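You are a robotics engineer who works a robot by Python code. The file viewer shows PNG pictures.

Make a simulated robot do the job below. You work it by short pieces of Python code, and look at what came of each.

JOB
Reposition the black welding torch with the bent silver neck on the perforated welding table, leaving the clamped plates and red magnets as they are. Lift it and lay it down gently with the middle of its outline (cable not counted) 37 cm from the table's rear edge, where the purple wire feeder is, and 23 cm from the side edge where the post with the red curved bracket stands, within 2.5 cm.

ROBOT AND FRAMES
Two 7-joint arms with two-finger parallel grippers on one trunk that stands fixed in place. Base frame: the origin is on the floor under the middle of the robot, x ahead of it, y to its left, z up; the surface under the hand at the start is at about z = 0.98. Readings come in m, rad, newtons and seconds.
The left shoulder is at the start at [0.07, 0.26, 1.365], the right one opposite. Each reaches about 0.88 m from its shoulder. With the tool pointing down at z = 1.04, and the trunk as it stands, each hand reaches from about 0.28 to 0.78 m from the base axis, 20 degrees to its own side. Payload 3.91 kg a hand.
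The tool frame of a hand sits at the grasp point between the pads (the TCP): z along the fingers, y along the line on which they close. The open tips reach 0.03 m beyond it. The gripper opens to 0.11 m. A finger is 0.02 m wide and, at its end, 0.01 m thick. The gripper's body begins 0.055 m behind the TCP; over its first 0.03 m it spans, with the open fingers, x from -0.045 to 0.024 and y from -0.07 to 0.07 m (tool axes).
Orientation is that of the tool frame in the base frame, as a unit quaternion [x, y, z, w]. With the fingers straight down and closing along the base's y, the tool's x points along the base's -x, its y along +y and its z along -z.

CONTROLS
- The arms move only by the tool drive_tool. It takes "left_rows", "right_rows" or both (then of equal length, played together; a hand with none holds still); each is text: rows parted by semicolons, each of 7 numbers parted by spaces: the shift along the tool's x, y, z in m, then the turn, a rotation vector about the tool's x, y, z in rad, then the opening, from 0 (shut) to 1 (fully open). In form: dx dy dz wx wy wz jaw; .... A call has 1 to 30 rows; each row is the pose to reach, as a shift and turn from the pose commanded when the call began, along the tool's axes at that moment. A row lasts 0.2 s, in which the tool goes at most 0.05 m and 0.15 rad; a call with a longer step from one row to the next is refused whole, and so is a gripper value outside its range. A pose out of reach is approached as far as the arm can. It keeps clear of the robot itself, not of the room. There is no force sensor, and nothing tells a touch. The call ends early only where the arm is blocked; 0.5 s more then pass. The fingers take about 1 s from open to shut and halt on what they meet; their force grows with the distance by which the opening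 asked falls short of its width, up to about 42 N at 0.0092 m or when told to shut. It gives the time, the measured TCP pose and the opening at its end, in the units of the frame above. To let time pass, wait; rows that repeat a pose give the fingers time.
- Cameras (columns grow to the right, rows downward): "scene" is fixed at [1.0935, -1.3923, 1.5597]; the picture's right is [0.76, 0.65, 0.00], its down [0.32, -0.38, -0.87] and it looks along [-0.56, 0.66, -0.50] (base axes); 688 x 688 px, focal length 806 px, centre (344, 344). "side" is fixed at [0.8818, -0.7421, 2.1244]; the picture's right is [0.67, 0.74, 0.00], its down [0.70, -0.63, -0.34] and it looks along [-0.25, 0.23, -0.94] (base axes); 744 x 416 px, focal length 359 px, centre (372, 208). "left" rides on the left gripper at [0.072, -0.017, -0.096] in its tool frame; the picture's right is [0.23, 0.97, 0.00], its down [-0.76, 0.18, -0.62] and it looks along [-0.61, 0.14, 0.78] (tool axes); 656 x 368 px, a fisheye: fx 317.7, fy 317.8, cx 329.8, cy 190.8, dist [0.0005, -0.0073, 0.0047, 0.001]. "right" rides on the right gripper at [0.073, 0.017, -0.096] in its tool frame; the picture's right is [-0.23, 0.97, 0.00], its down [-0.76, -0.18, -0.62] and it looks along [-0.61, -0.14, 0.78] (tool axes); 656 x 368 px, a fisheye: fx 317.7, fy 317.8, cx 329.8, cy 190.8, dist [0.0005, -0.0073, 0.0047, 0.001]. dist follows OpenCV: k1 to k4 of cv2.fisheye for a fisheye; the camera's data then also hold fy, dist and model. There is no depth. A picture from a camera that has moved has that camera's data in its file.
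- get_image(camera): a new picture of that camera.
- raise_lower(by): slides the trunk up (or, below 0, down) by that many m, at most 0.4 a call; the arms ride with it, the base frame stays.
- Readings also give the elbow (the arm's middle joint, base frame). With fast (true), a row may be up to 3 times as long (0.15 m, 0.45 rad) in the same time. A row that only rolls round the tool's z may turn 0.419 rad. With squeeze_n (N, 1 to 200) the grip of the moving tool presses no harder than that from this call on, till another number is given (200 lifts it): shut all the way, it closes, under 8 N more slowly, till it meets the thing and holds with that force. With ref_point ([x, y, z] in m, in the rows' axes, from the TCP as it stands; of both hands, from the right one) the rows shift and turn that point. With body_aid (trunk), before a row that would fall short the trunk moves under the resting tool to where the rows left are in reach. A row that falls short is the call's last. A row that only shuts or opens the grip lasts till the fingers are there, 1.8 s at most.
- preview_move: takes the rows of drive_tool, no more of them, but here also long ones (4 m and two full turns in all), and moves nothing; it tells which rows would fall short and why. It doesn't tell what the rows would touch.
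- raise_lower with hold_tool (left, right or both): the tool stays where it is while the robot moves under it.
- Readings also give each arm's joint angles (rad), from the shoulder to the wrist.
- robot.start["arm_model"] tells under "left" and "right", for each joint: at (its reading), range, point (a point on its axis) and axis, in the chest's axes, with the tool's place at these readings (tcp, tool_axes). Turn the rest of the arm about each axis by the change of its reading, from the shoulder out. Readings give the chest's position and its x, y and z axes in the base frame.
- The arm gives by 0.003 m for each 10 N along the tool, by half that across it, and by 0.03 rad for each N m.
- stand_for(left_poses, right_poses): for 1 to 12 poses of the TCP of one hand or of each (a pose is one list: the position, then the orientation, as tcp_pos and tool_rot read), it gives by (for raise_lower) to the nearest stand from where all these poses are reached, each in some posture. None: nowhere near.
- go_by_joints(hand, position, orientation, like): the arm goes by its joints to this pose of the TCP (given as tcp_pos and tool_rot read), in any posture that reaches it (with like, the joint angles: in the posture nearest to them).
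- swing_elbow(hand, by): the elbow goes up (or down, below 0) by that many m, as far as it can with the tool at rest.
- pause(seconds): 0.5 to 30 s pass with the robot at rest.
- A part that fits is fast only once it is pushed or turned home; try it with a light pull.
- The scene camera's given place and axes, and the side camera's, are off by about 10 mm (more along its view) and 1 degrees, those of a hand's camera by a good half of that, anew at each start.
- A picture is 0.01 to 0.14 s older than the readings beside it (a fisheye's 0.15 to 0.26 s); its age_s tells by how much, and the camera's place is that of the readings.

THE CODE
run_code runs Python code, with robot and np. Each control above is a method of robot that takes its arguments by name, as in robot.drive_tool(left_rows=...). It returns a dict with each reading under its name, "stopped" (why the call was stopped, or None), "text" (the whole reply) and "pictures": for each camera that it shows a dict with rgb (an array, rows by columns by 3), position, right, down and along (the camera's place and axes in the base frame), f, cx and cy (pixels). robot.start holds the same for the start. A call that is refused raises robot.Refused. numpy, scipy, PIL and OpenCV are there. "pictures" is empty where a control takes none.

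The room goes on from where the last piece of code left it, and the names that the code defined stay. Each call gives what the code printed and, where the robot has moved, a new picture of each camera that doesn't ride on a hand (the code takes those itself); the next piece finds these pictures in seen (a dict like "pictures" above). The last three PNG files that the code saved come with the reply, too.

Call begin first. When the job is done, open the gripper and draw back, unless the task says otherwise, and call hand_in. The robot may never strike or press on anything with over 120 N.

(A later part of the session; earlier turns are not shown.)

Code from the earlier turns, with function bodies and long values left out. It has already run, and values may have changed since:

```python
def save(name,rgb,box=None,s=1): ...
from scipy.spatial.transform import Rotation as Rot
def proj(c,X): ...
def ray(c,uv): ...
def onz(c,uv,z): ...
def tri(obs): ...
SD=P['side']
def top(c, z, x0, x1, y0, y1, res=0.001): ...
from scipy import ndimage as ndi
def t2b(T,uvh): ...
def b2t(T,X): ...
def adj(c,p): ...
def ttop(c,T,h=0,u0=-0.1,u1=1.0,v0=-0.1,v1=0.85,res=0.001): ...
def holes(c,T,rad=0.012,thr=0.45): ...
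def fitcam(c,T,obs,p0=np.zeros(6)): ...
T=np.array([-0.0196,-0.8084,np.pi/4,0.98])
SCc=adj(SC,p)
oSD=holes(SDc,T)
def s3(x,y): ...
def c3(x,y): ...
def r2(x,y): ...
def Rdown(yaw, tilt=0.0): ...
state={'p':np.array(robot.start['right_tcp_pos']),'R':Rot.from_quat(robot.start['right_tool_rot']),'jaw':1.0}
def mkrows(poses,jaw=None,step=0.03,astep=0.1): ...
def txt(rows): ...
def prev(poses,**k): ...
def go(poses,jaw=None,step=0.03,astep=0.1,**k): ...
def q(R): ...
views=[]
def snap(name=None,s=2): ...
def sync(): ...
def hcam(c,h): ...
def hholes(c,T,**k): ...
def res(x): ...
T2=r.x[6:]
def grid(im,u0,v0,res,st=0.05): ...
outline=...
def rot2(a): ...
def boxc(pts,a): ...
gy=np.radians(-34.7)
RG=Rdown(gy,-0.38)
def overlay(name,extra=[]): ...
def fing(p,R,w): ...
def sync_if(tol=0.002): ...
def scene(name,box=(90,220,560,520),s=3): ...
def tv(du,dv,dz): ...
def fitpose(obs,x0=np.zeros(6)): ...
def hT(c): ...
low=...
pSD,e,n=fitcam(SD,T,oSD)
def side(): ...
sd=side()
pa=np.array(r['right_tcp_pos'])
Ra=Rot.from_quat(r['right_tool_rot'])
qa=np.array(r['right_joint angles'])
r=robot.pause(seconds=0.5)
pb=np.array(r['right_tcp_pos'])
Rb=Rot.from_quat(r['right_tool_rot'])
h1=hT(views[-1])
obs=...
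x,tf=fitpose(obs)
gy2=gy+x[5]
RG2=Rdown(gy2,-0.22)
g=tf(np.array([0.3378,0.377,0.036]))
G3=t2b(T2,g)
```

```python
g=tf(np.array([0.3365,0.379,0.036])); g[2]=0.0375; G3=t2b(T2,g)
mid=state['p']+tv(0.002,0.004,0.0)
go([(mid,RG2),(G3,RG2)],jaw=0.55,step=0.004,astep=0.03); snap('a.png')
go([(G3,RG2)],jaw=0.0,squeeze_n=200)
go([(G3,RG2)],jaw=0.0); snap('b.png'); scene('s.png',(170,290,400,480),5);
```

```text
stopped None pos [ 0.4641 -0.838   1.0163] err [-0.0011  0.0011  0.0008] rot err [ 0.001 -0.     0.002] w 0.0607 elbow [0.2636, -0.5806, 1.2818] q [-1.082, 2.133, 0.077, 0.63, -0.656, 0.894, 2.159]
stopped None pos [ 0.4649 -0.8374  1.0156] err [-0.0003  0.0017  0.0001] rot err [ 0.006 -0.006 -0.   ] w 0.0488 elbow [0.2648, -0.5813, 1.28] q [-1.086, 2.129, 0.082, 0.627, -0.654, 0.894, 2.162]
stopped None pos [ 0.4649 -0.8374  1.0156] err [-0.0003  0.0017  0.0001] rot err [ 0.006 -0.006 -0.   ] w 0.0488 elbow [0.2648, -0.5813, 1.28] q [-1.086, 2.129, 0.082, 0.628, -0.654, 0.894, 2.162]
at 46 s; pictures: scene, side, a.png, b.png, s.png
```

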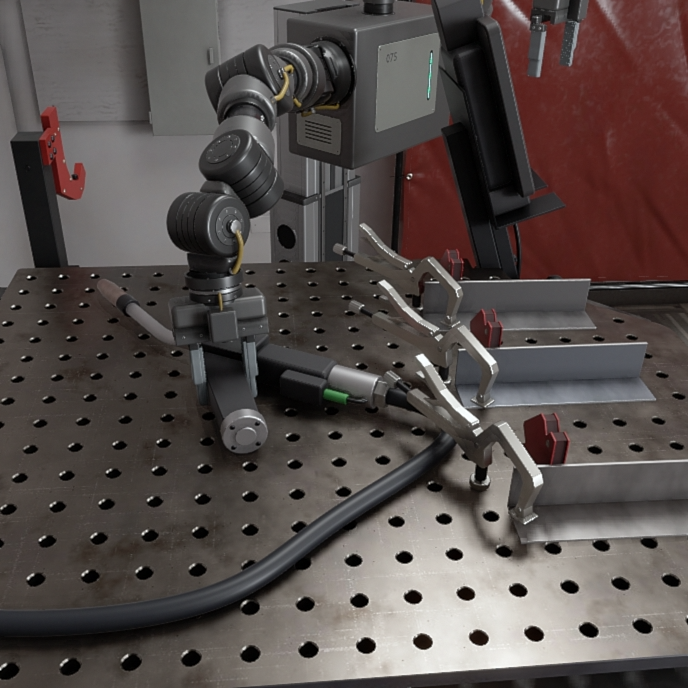

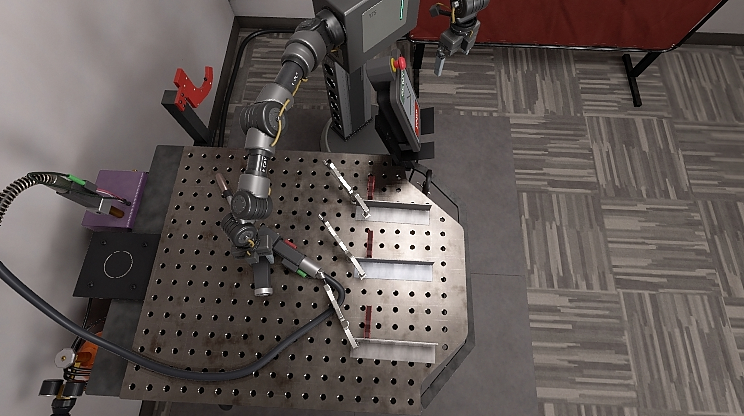

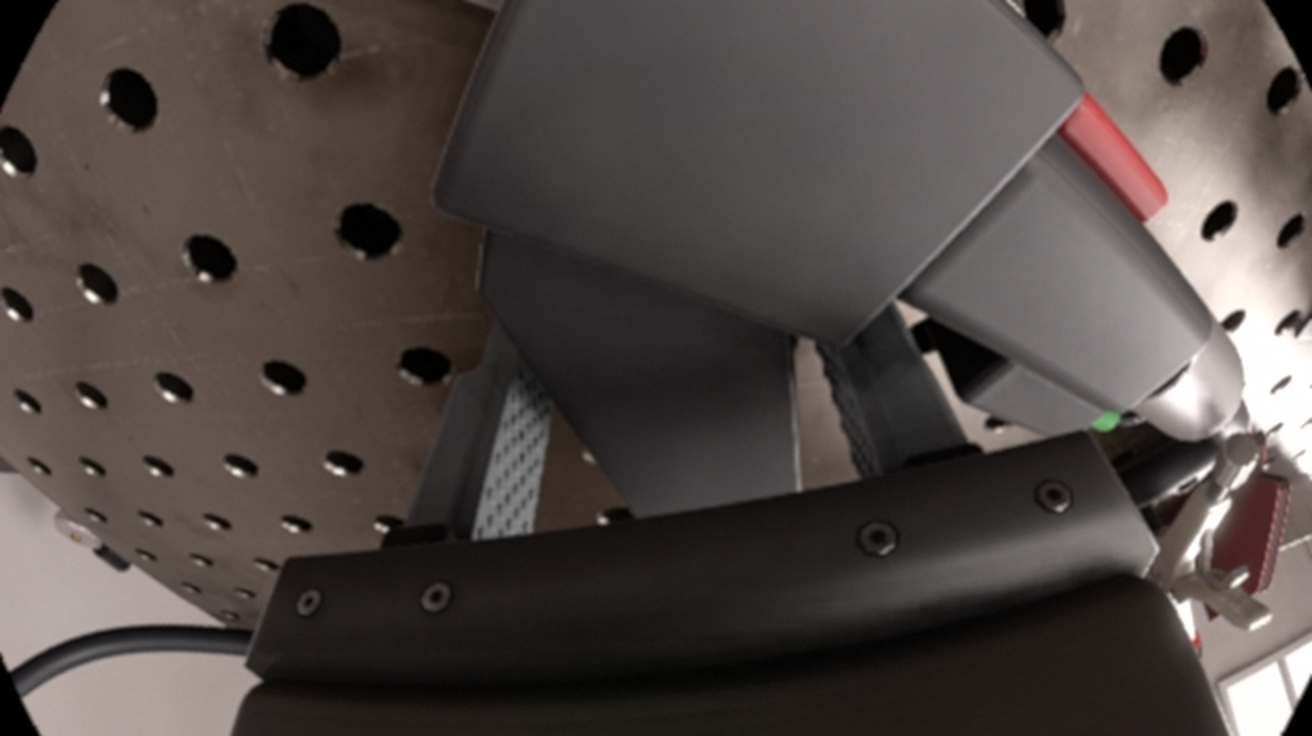

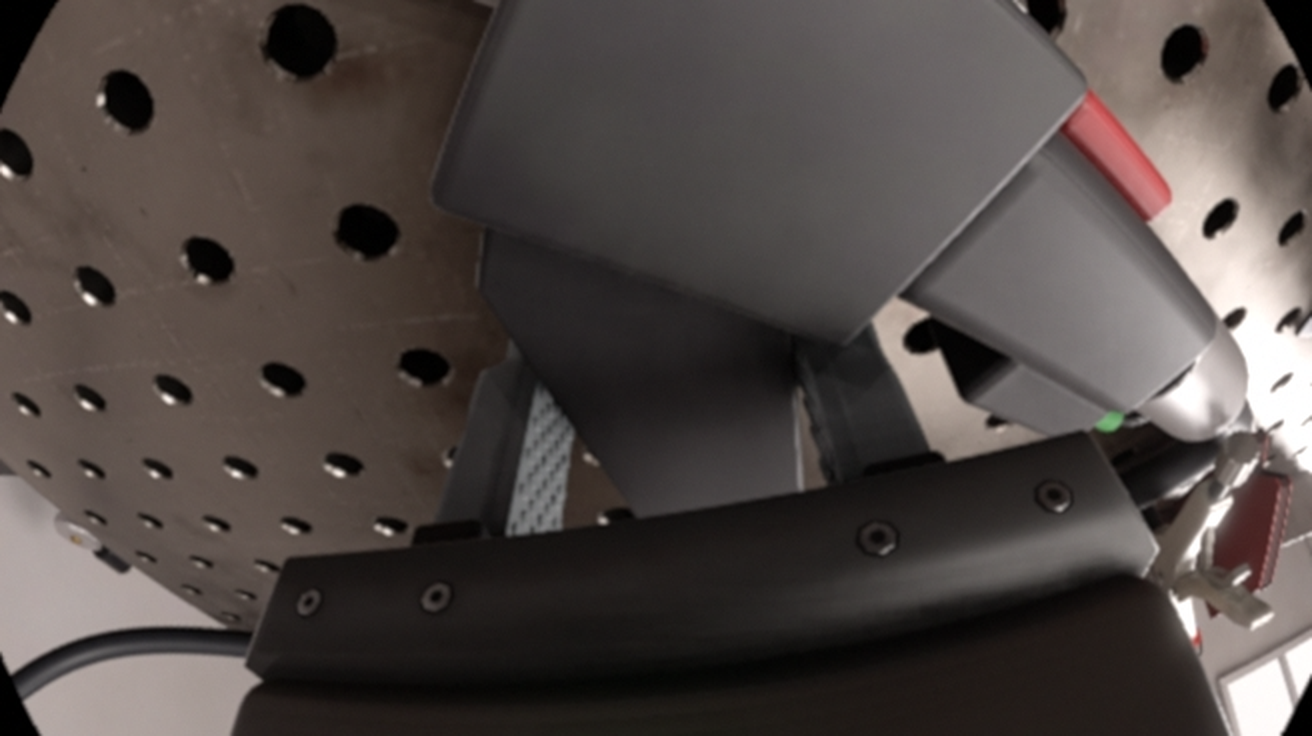

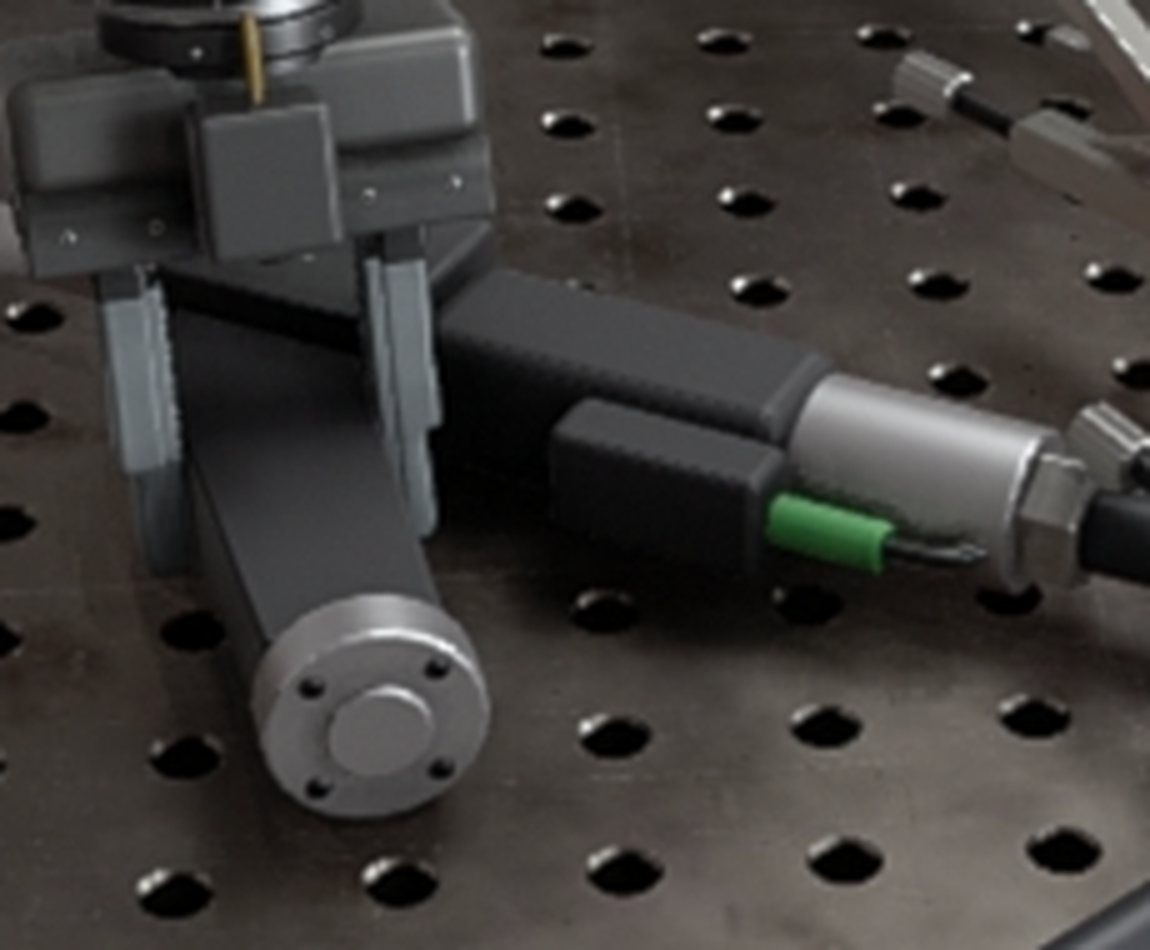

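```python
hold1=views[-1]; gp=hold1['tp'].copy(); gR=hold1['tR']; print(gp)
def marks(c):
    im=np.asarray(c['rgb']).astype(float); R_,G_,B_=im[...,0],im[...,1],im[...,2]
    out=[]
    m=(R_>1.5*G_)&(R_>110); m[:, :480]=0; m[150:]=0; m[:,610:]=0
    out+=list(np.round(ndi.center_of_mass(m)[::-1],1))
    m=(G_>1.2*R_)&(G_>80); m[:, :480]=0
    out+=list(np.round(ndi.center_of_mass(m)[::-1],1))
    return [float(a) for a in out]
print(marks(hold1))
nut=t2b(T2,[0.513,0.410,0.024]); nax=np.array([-0.259,0.966,0])
def tp(a,d):
    Rr=Rot.from_rotvec(nax*a); return (nut+Rr.apply(G3-nut)+np.array(d,float),Rr*RG2)
for a,dz in((0.015,0.002),(0.035,0.004),(0.06,0.005)):
    go([tp(a,[0,0,dz])],step=0.0015,astep=0.01); c=snap('b.png'); print(marks(c),'nut',np.round(c['tp']+(c['tR']*gR.inv()).apply(nut-gp)-nut,4))
    if np.abs(np.array(marks(c))-marks(hold1)).max()>3: print('slip'); break
scene('s.png');
```

```text
[ 0.46523922 -0.83914085  1.01552019]
[558.8, 76.4, 555.0, 210.6]
stopped None pos [ 0.4645 -0.8391  1.0169] err [-0.001  -0.     -0.0035] rot err [-0.002 -0.002  0.003] w 0.0488 elbow [0.2687, -0.5785, 1.2828] q [-1.089, 2.143, 0.066, 0.623, -0.663, 0.897, 2.159]
[558.9, 76.3, 555.4, 210.9] nut [0.    0.    0.002]
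stopped None pos [ 0.4658 -0.8391  1.0173] err [-0.     -0.0001 -0.0088] rot err [-0.007 -0.009  0.013] w 0.049 elbow [0.2702, -0.5759, 1.2903] q [-1.082, 2.154, 0.021, 0.639, -0.611, 0.899, 2.197]
[559.0, 76.4, 555.3, 210.9] nut [0.    0.    0.004]
stopped None pos [ 0.4633 -0.838   1.0308] err [-0.003   0.0008 -0.001 ] rot err [-0.011  0.005  0.003] w 0.049 elbow [0.2739, -0.5709, 1.2993] q [-1.059, 2.183, -0.021, 0.646, -0.656, 0.916, 2.19]
[558.4, 76.2, 555.5, 211.2] nut [0.    0.    0.005]
at 52 s; pictures: scene, side, b.png, s.png
```

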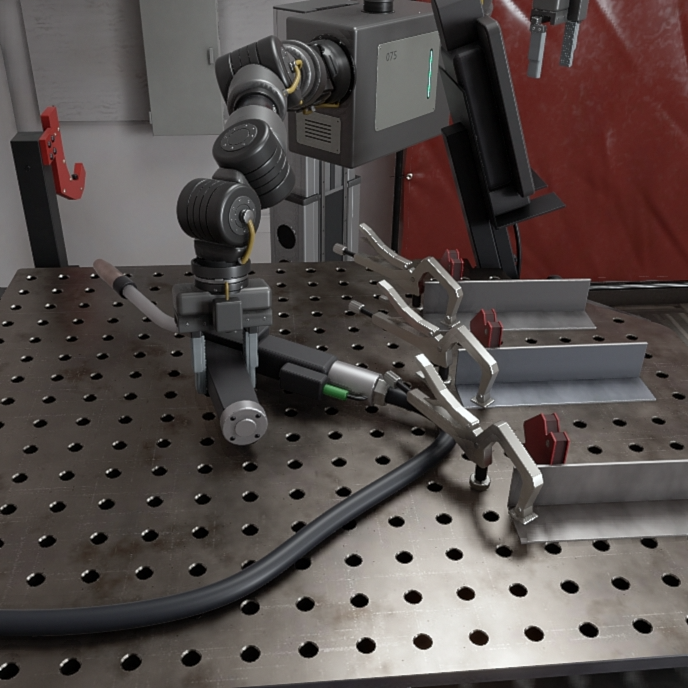

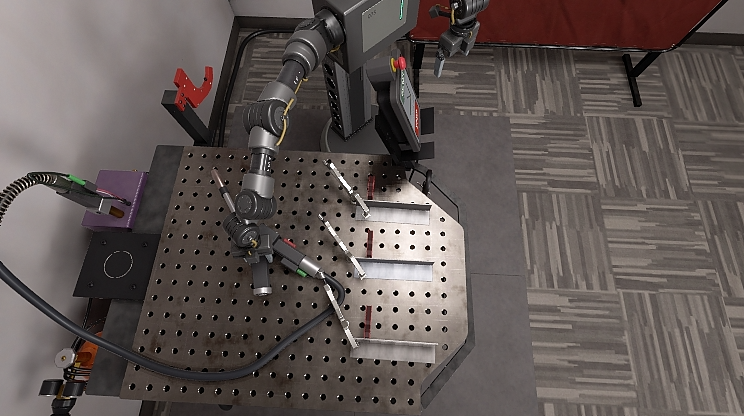

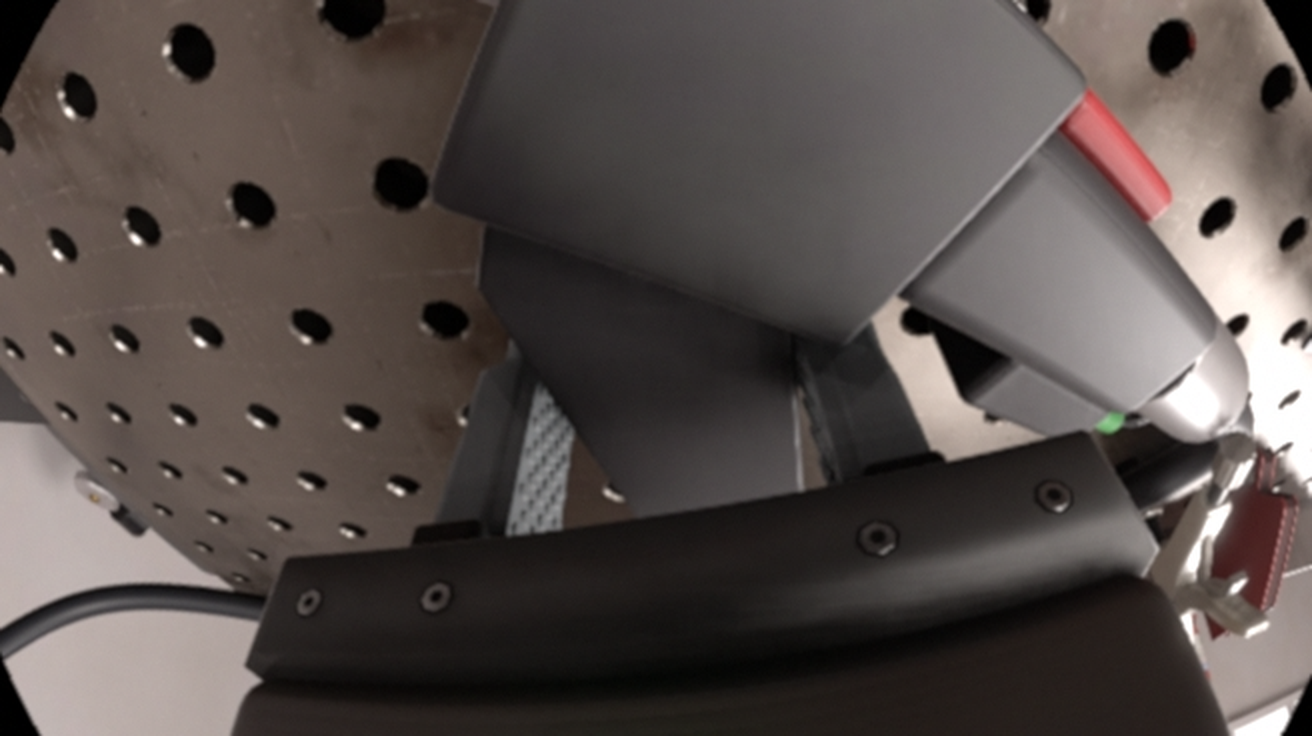

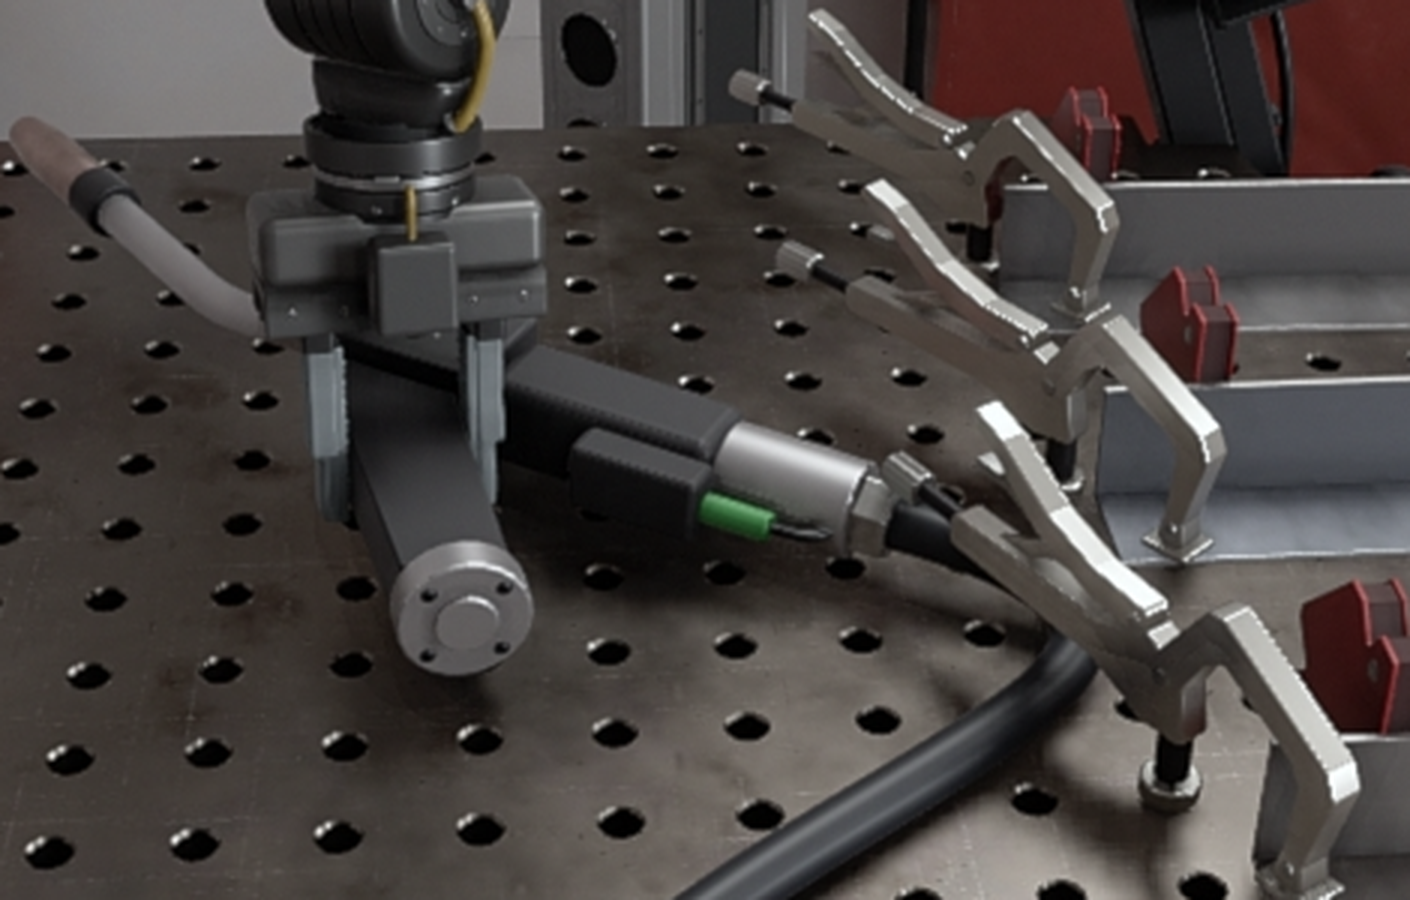

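```python
def snap(name=None,s=2):
    r=robot.pause(seconds=0.5)
    c=dict(robot.get_image(camera='right')['pictures']['right'])
    c['tp']=np.array(r['right_tcp_pos']); c['tR']=Rot.from_quat(r['right_tool_rot'])
    views.append(c)
    if name: save(name,c['rgb'],None,s)
    return c
gp=np.array([0.4649,-0.8374,1.0156]); gR=Rot.from_rotvec([0.006,-0.006,0])*RG2
def where(c,X): return b2t(T2,c['tp']+(c['tR']*gR.inv()).apply(X-gp))
def step(pose,st=0.002):
    go([pose],step=st,astep=0.01); c=snap('b.png'); m=marks(c); print(m,'nut',np.round(where(c,nut),4),'tcp',np.round(b2t(T2,c['tp']),4))
    return np.abs(np.array(m)-marks(hold1)).max()<3
for d in ((-0.007,-0.006,0.005),(-0.014,-0.014,0.006),(-0.018,-0.024,0.008)):
    if not step(tp(0.06,tv(*d))): print('slip'); break
scene('s.png');
```

```text
stopped None pos [ 0.4567 -0.8372  1.0314] err [-0.0005  0.0024 -0.0004] rot err [-0.012  0.001  0.009] w 0.049 elbow [0.2661, -0.5743, 1.3035] q [-1.012, 2.166, -0.03, 0.691, -0.677, 0.88, 2.162]
[558.7, 76.0, 555.6, 211.2] nut [0.5061 0.4018 0.0252] tcp [0.3144 0.3603 0.0535]
stopped None pos [ 0.4454 -0.8364  1.0319] err [-0.0012  0.0024 -0.0009] rot err [-0.013  0.006  0.009] w 0.049 elbow [0.2543, -0.5771, 1.3145] q [-0.949, 2.149, -0.045, 0.749, -0.71, 0.836, 2.135]
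[558.4, 76.0, 555.0, 210.9] nut [0.4989 0.3931 0.025 ] tcp [0.3072 0.3521 0.0539]
stopped None pos [ 0.4345 -0.8337  1.0334] err [-0.0022  0.0009 -0.0014] rot err [-0.013  0.006  0.009] w 0.049 elbow [0.2417, -0.5833, 1.3214] q [-0.871, 2.129, -0.061, 0.82, -0.749, 0.778, 2.11]
[558.8, 75.8, 555.1, 211.1] nut [0.4934 0.3837 0.0269] tcp [0.3018 0.3422 0.0557]
at 58 s; pictures: scene, side, b.png, s.png
```

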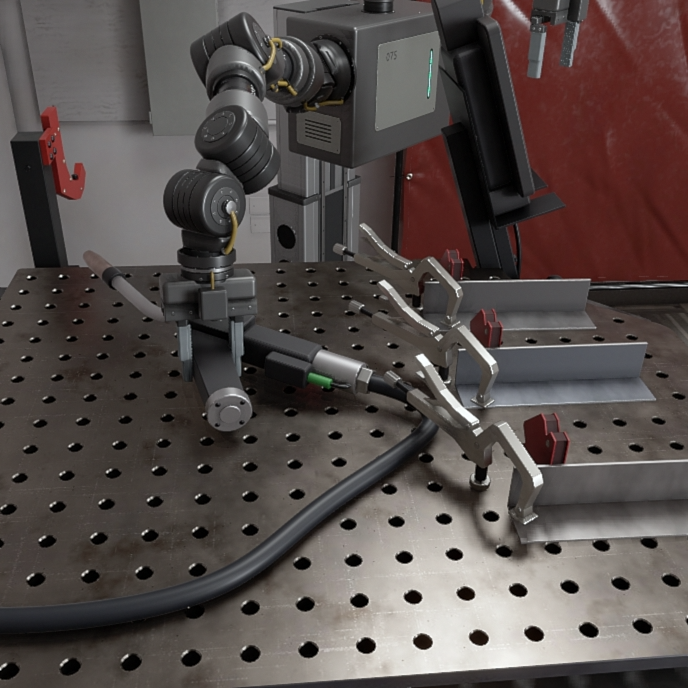

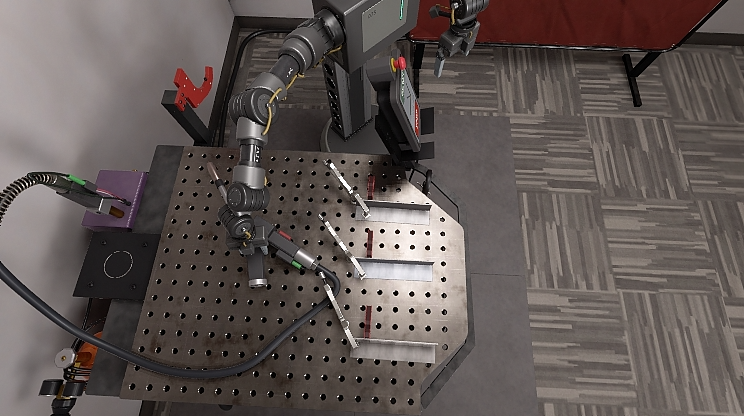

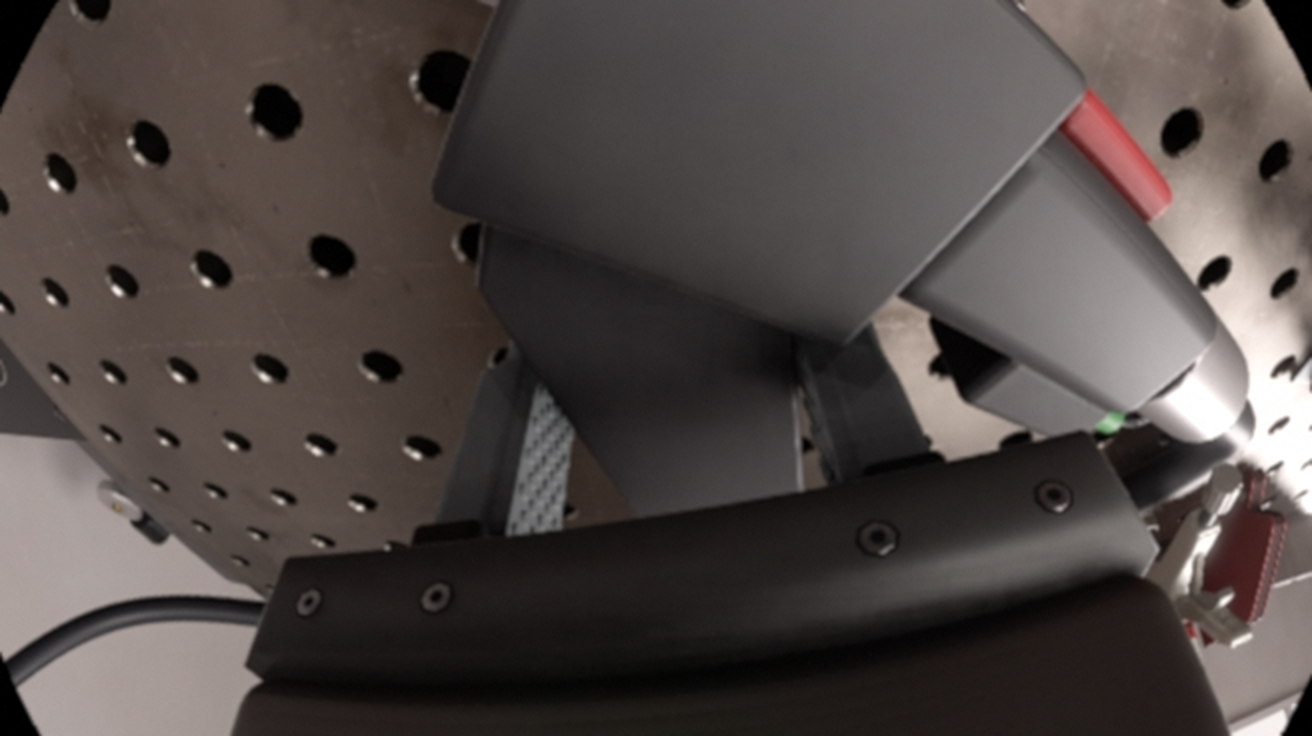

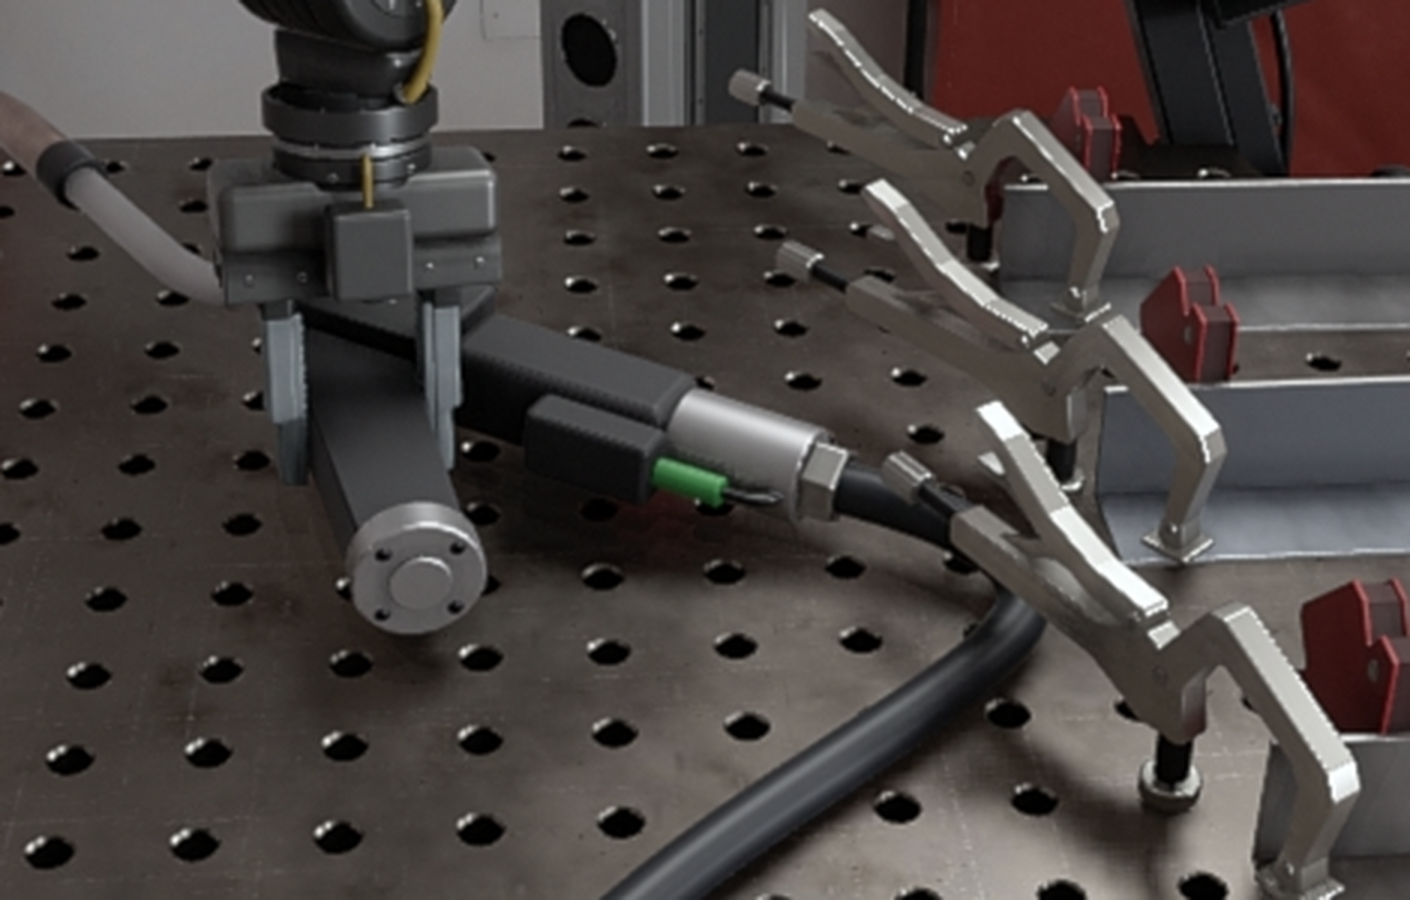

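```python
for d in ((-0.016,-0.04,0.015),(-0.012,-0.056,0.026)):
    if not step(tp(0.06,tv(*d)),0.003): print('slip'); break
scene('s.png',(60,180,560,520),2.8);
save('a.png',grid(ttop(side(),T,0.04,0.05,0.7,-0.06,0.6,0.0006),0.05,-0.06,0.0006))
```

```text
stopped None pos [ 0.4262 -0.8212  1.0407] err [-0.0006  0.0007 -0.0011] rot err [ 0.004  0.002 -0.   ] w 0.049 elbow [0.2236, -0.5852, 1.336] q [-0.752, 2.114, -0.082, 0.923, -0.813, 0.714, 2.098]
[558.3, 75.9, 555.0, 211.5] nut [0.4947 0.369  0.0363] tcp [0.3032 0.3258 0.0631]
stopped None pos [ 0.4156 -0.8069  1.0527] err [-0.0027  0.0008 -0.0001] rot err [ 0.007 -0.001 -0.002] w 0.0487 elbow [0.2036, -0.5895, 1.3545] q [-0.616, 2.101, -0.113, 1.031, -0.878, 0.646, 2.084]
[558.8, 76.3, 554.3, 212.0] nut [0.4986 0.3534 0.0487] tcp [0.307  0.3102 0.0747]
at 64 s; pictures: scene, side, b.png, s.png, a.png
```

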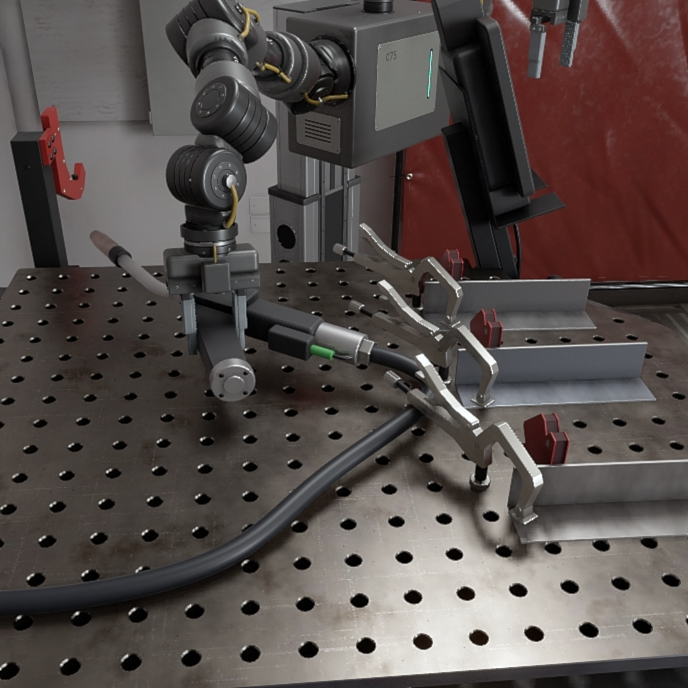

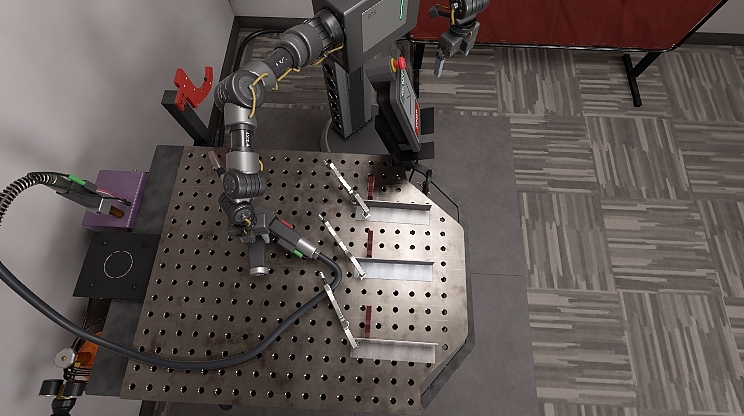

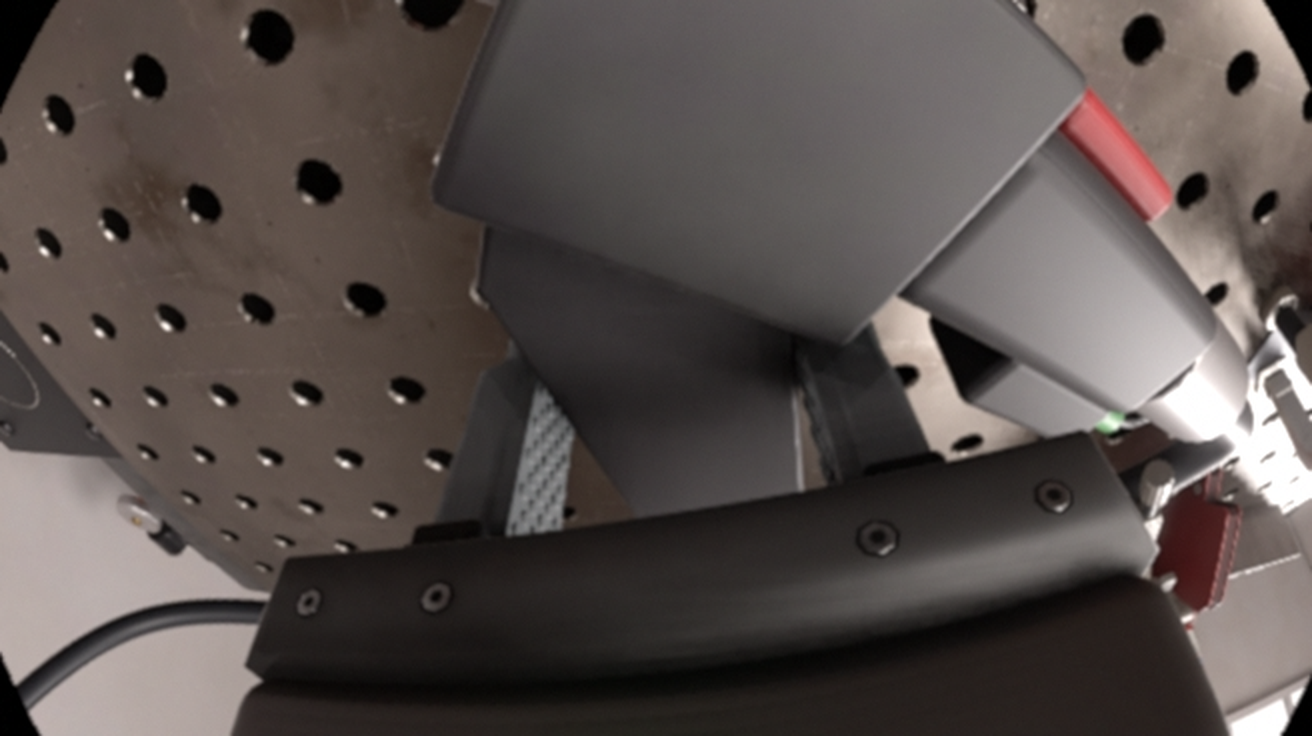

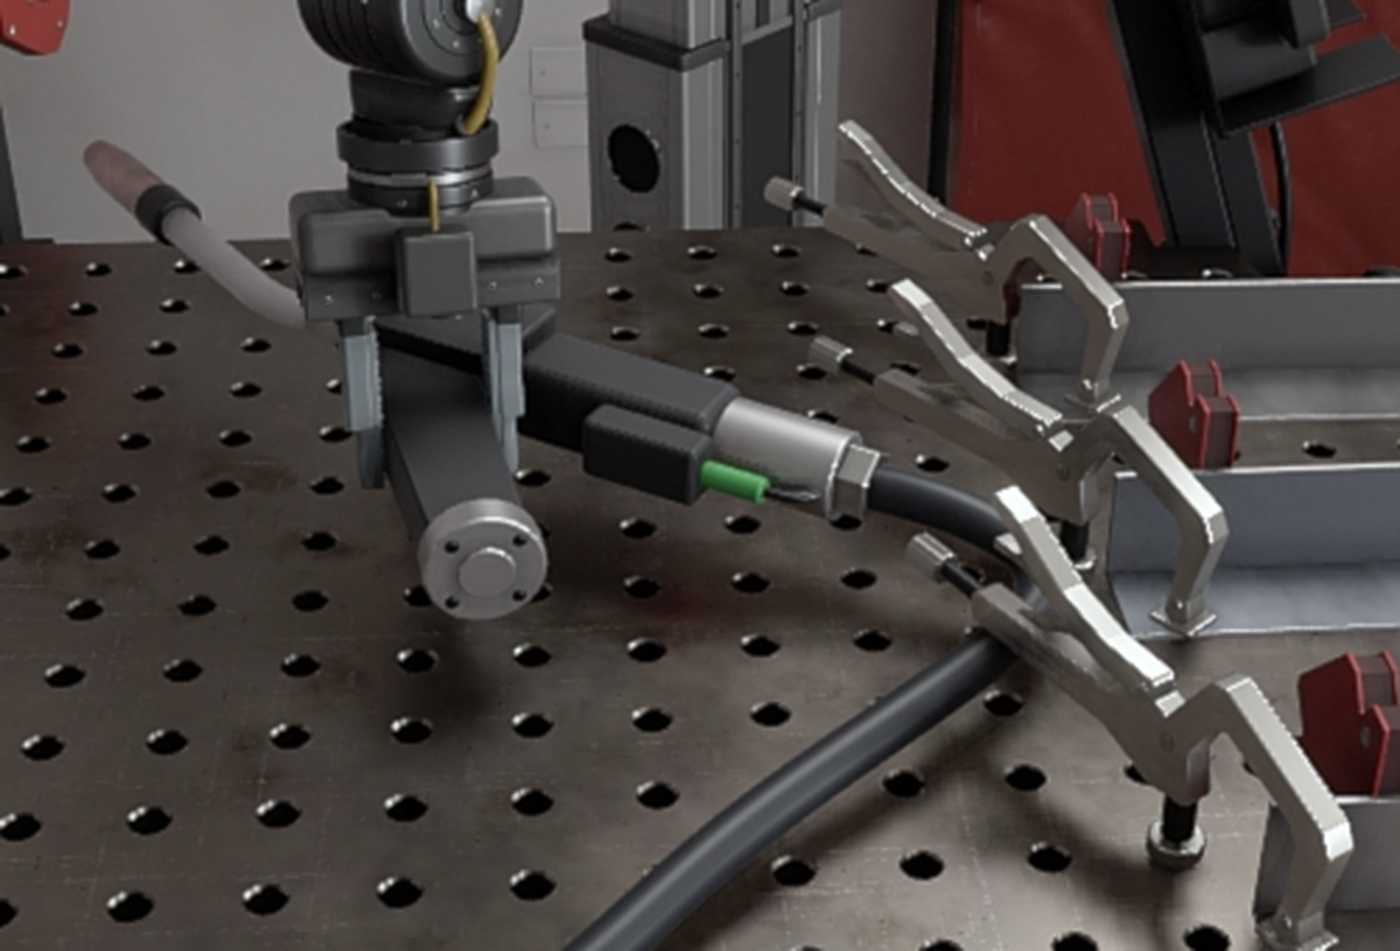

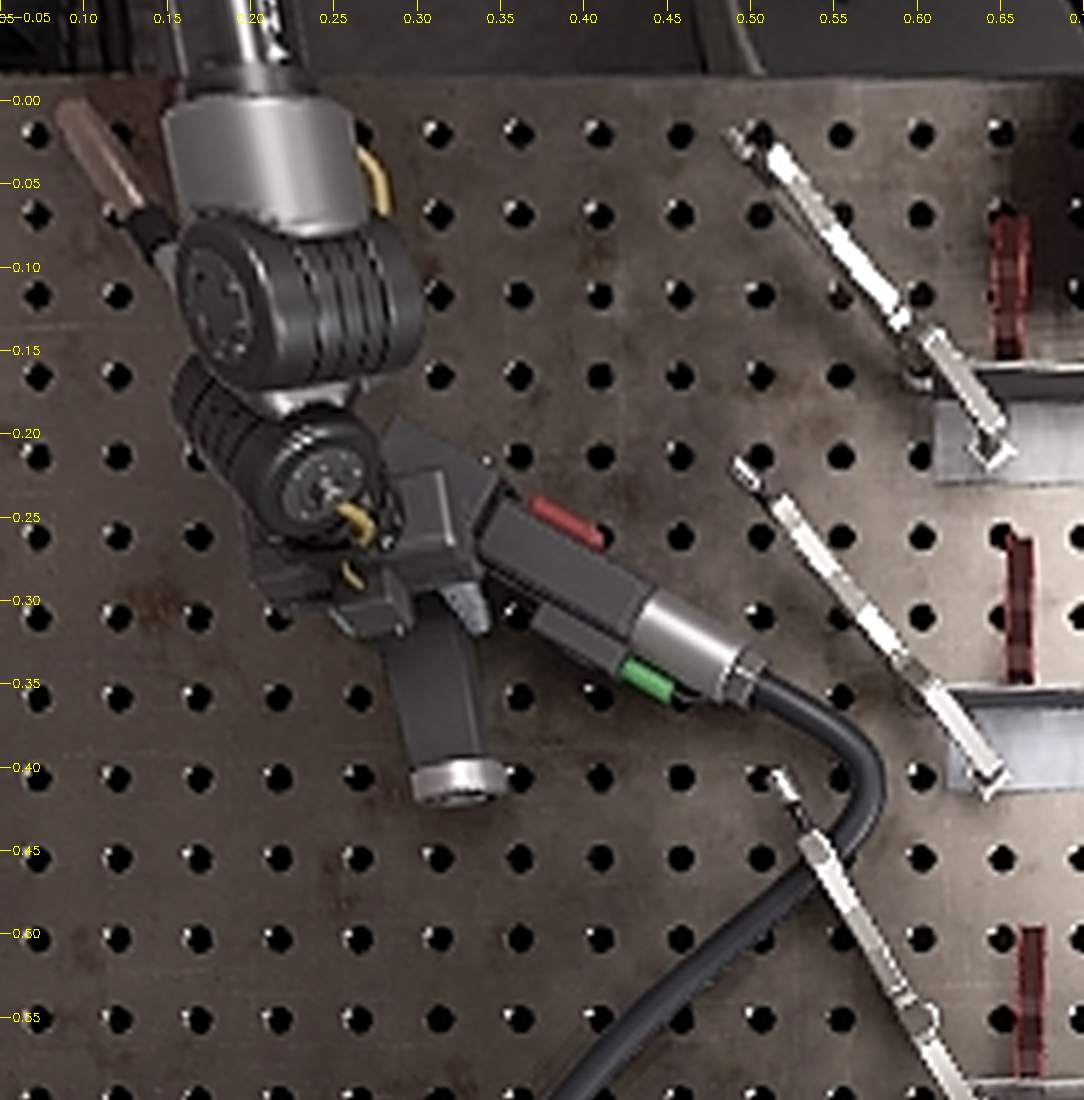

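```python
O3=np.c_[outline,np.full(len(outline),0.025)]
Ob=t2b(T2,tf(O3))   # outline in base at the grasp
TGT=np.array([0.37-0.031,0.23-0.036])
Rz=Rot.from_euler('z',-np.radians(5.2))
Of=b2t(T2,Rz.apply(Ob-gp)+gp)[:,:2]
ctr=(Of.min(0)+Of.max(0))/2
sh=TGT-ctr+np.array([0.0,-0.002]); print('shift',sh,'extent',Of.min(0)+sh,Of.max(0)+sh)
Pf=gp+tv(sh[0],sh[1],0); Rf=Rz*gR
print('final tcp',b2t(T2,Pf),'nut',b2t(T2,Rz.apply(nut-gp)+Pf))
ok=step(tp(0.045,tv(-0.010,-0.062,0.052)),0.003)
scene('s.png',(60,180,560,520),2.8);
save('a.png',grid(ttop(side(),T,0.07,0.05,0.7,-0.06,0.6,0.0006),0.05,-0.06,0.0006))
```

```text
shift [ 0.00442714 -0.07805653] extent [ 0.15091543 -0.01928202] [0.52708457 0.40328202]
final tcp [0.32462082 0.28836345 0.03757981] nut [0.51268386 0.34923864 0.024     ]
stopped None pos [ 0.413  -0.8018  1.0741] err [-0.0021  0.0004 -0.0019] rot err [-0.01   0.024 -0.006] w 0.049 elbow [0.2012, -0.5769, 1.3731] q [-0.534, 2.159, -0.206, 1.084, -0.867, 0.675, 2.124]
[559.1, 70.6, 550.2, 203.8] nut [0.4999 0.3485 0.0679] tcp [0.3087 0.3046 0.0961]
at 66 s; pictures: scene, side, b.png, s.png, a.png
```

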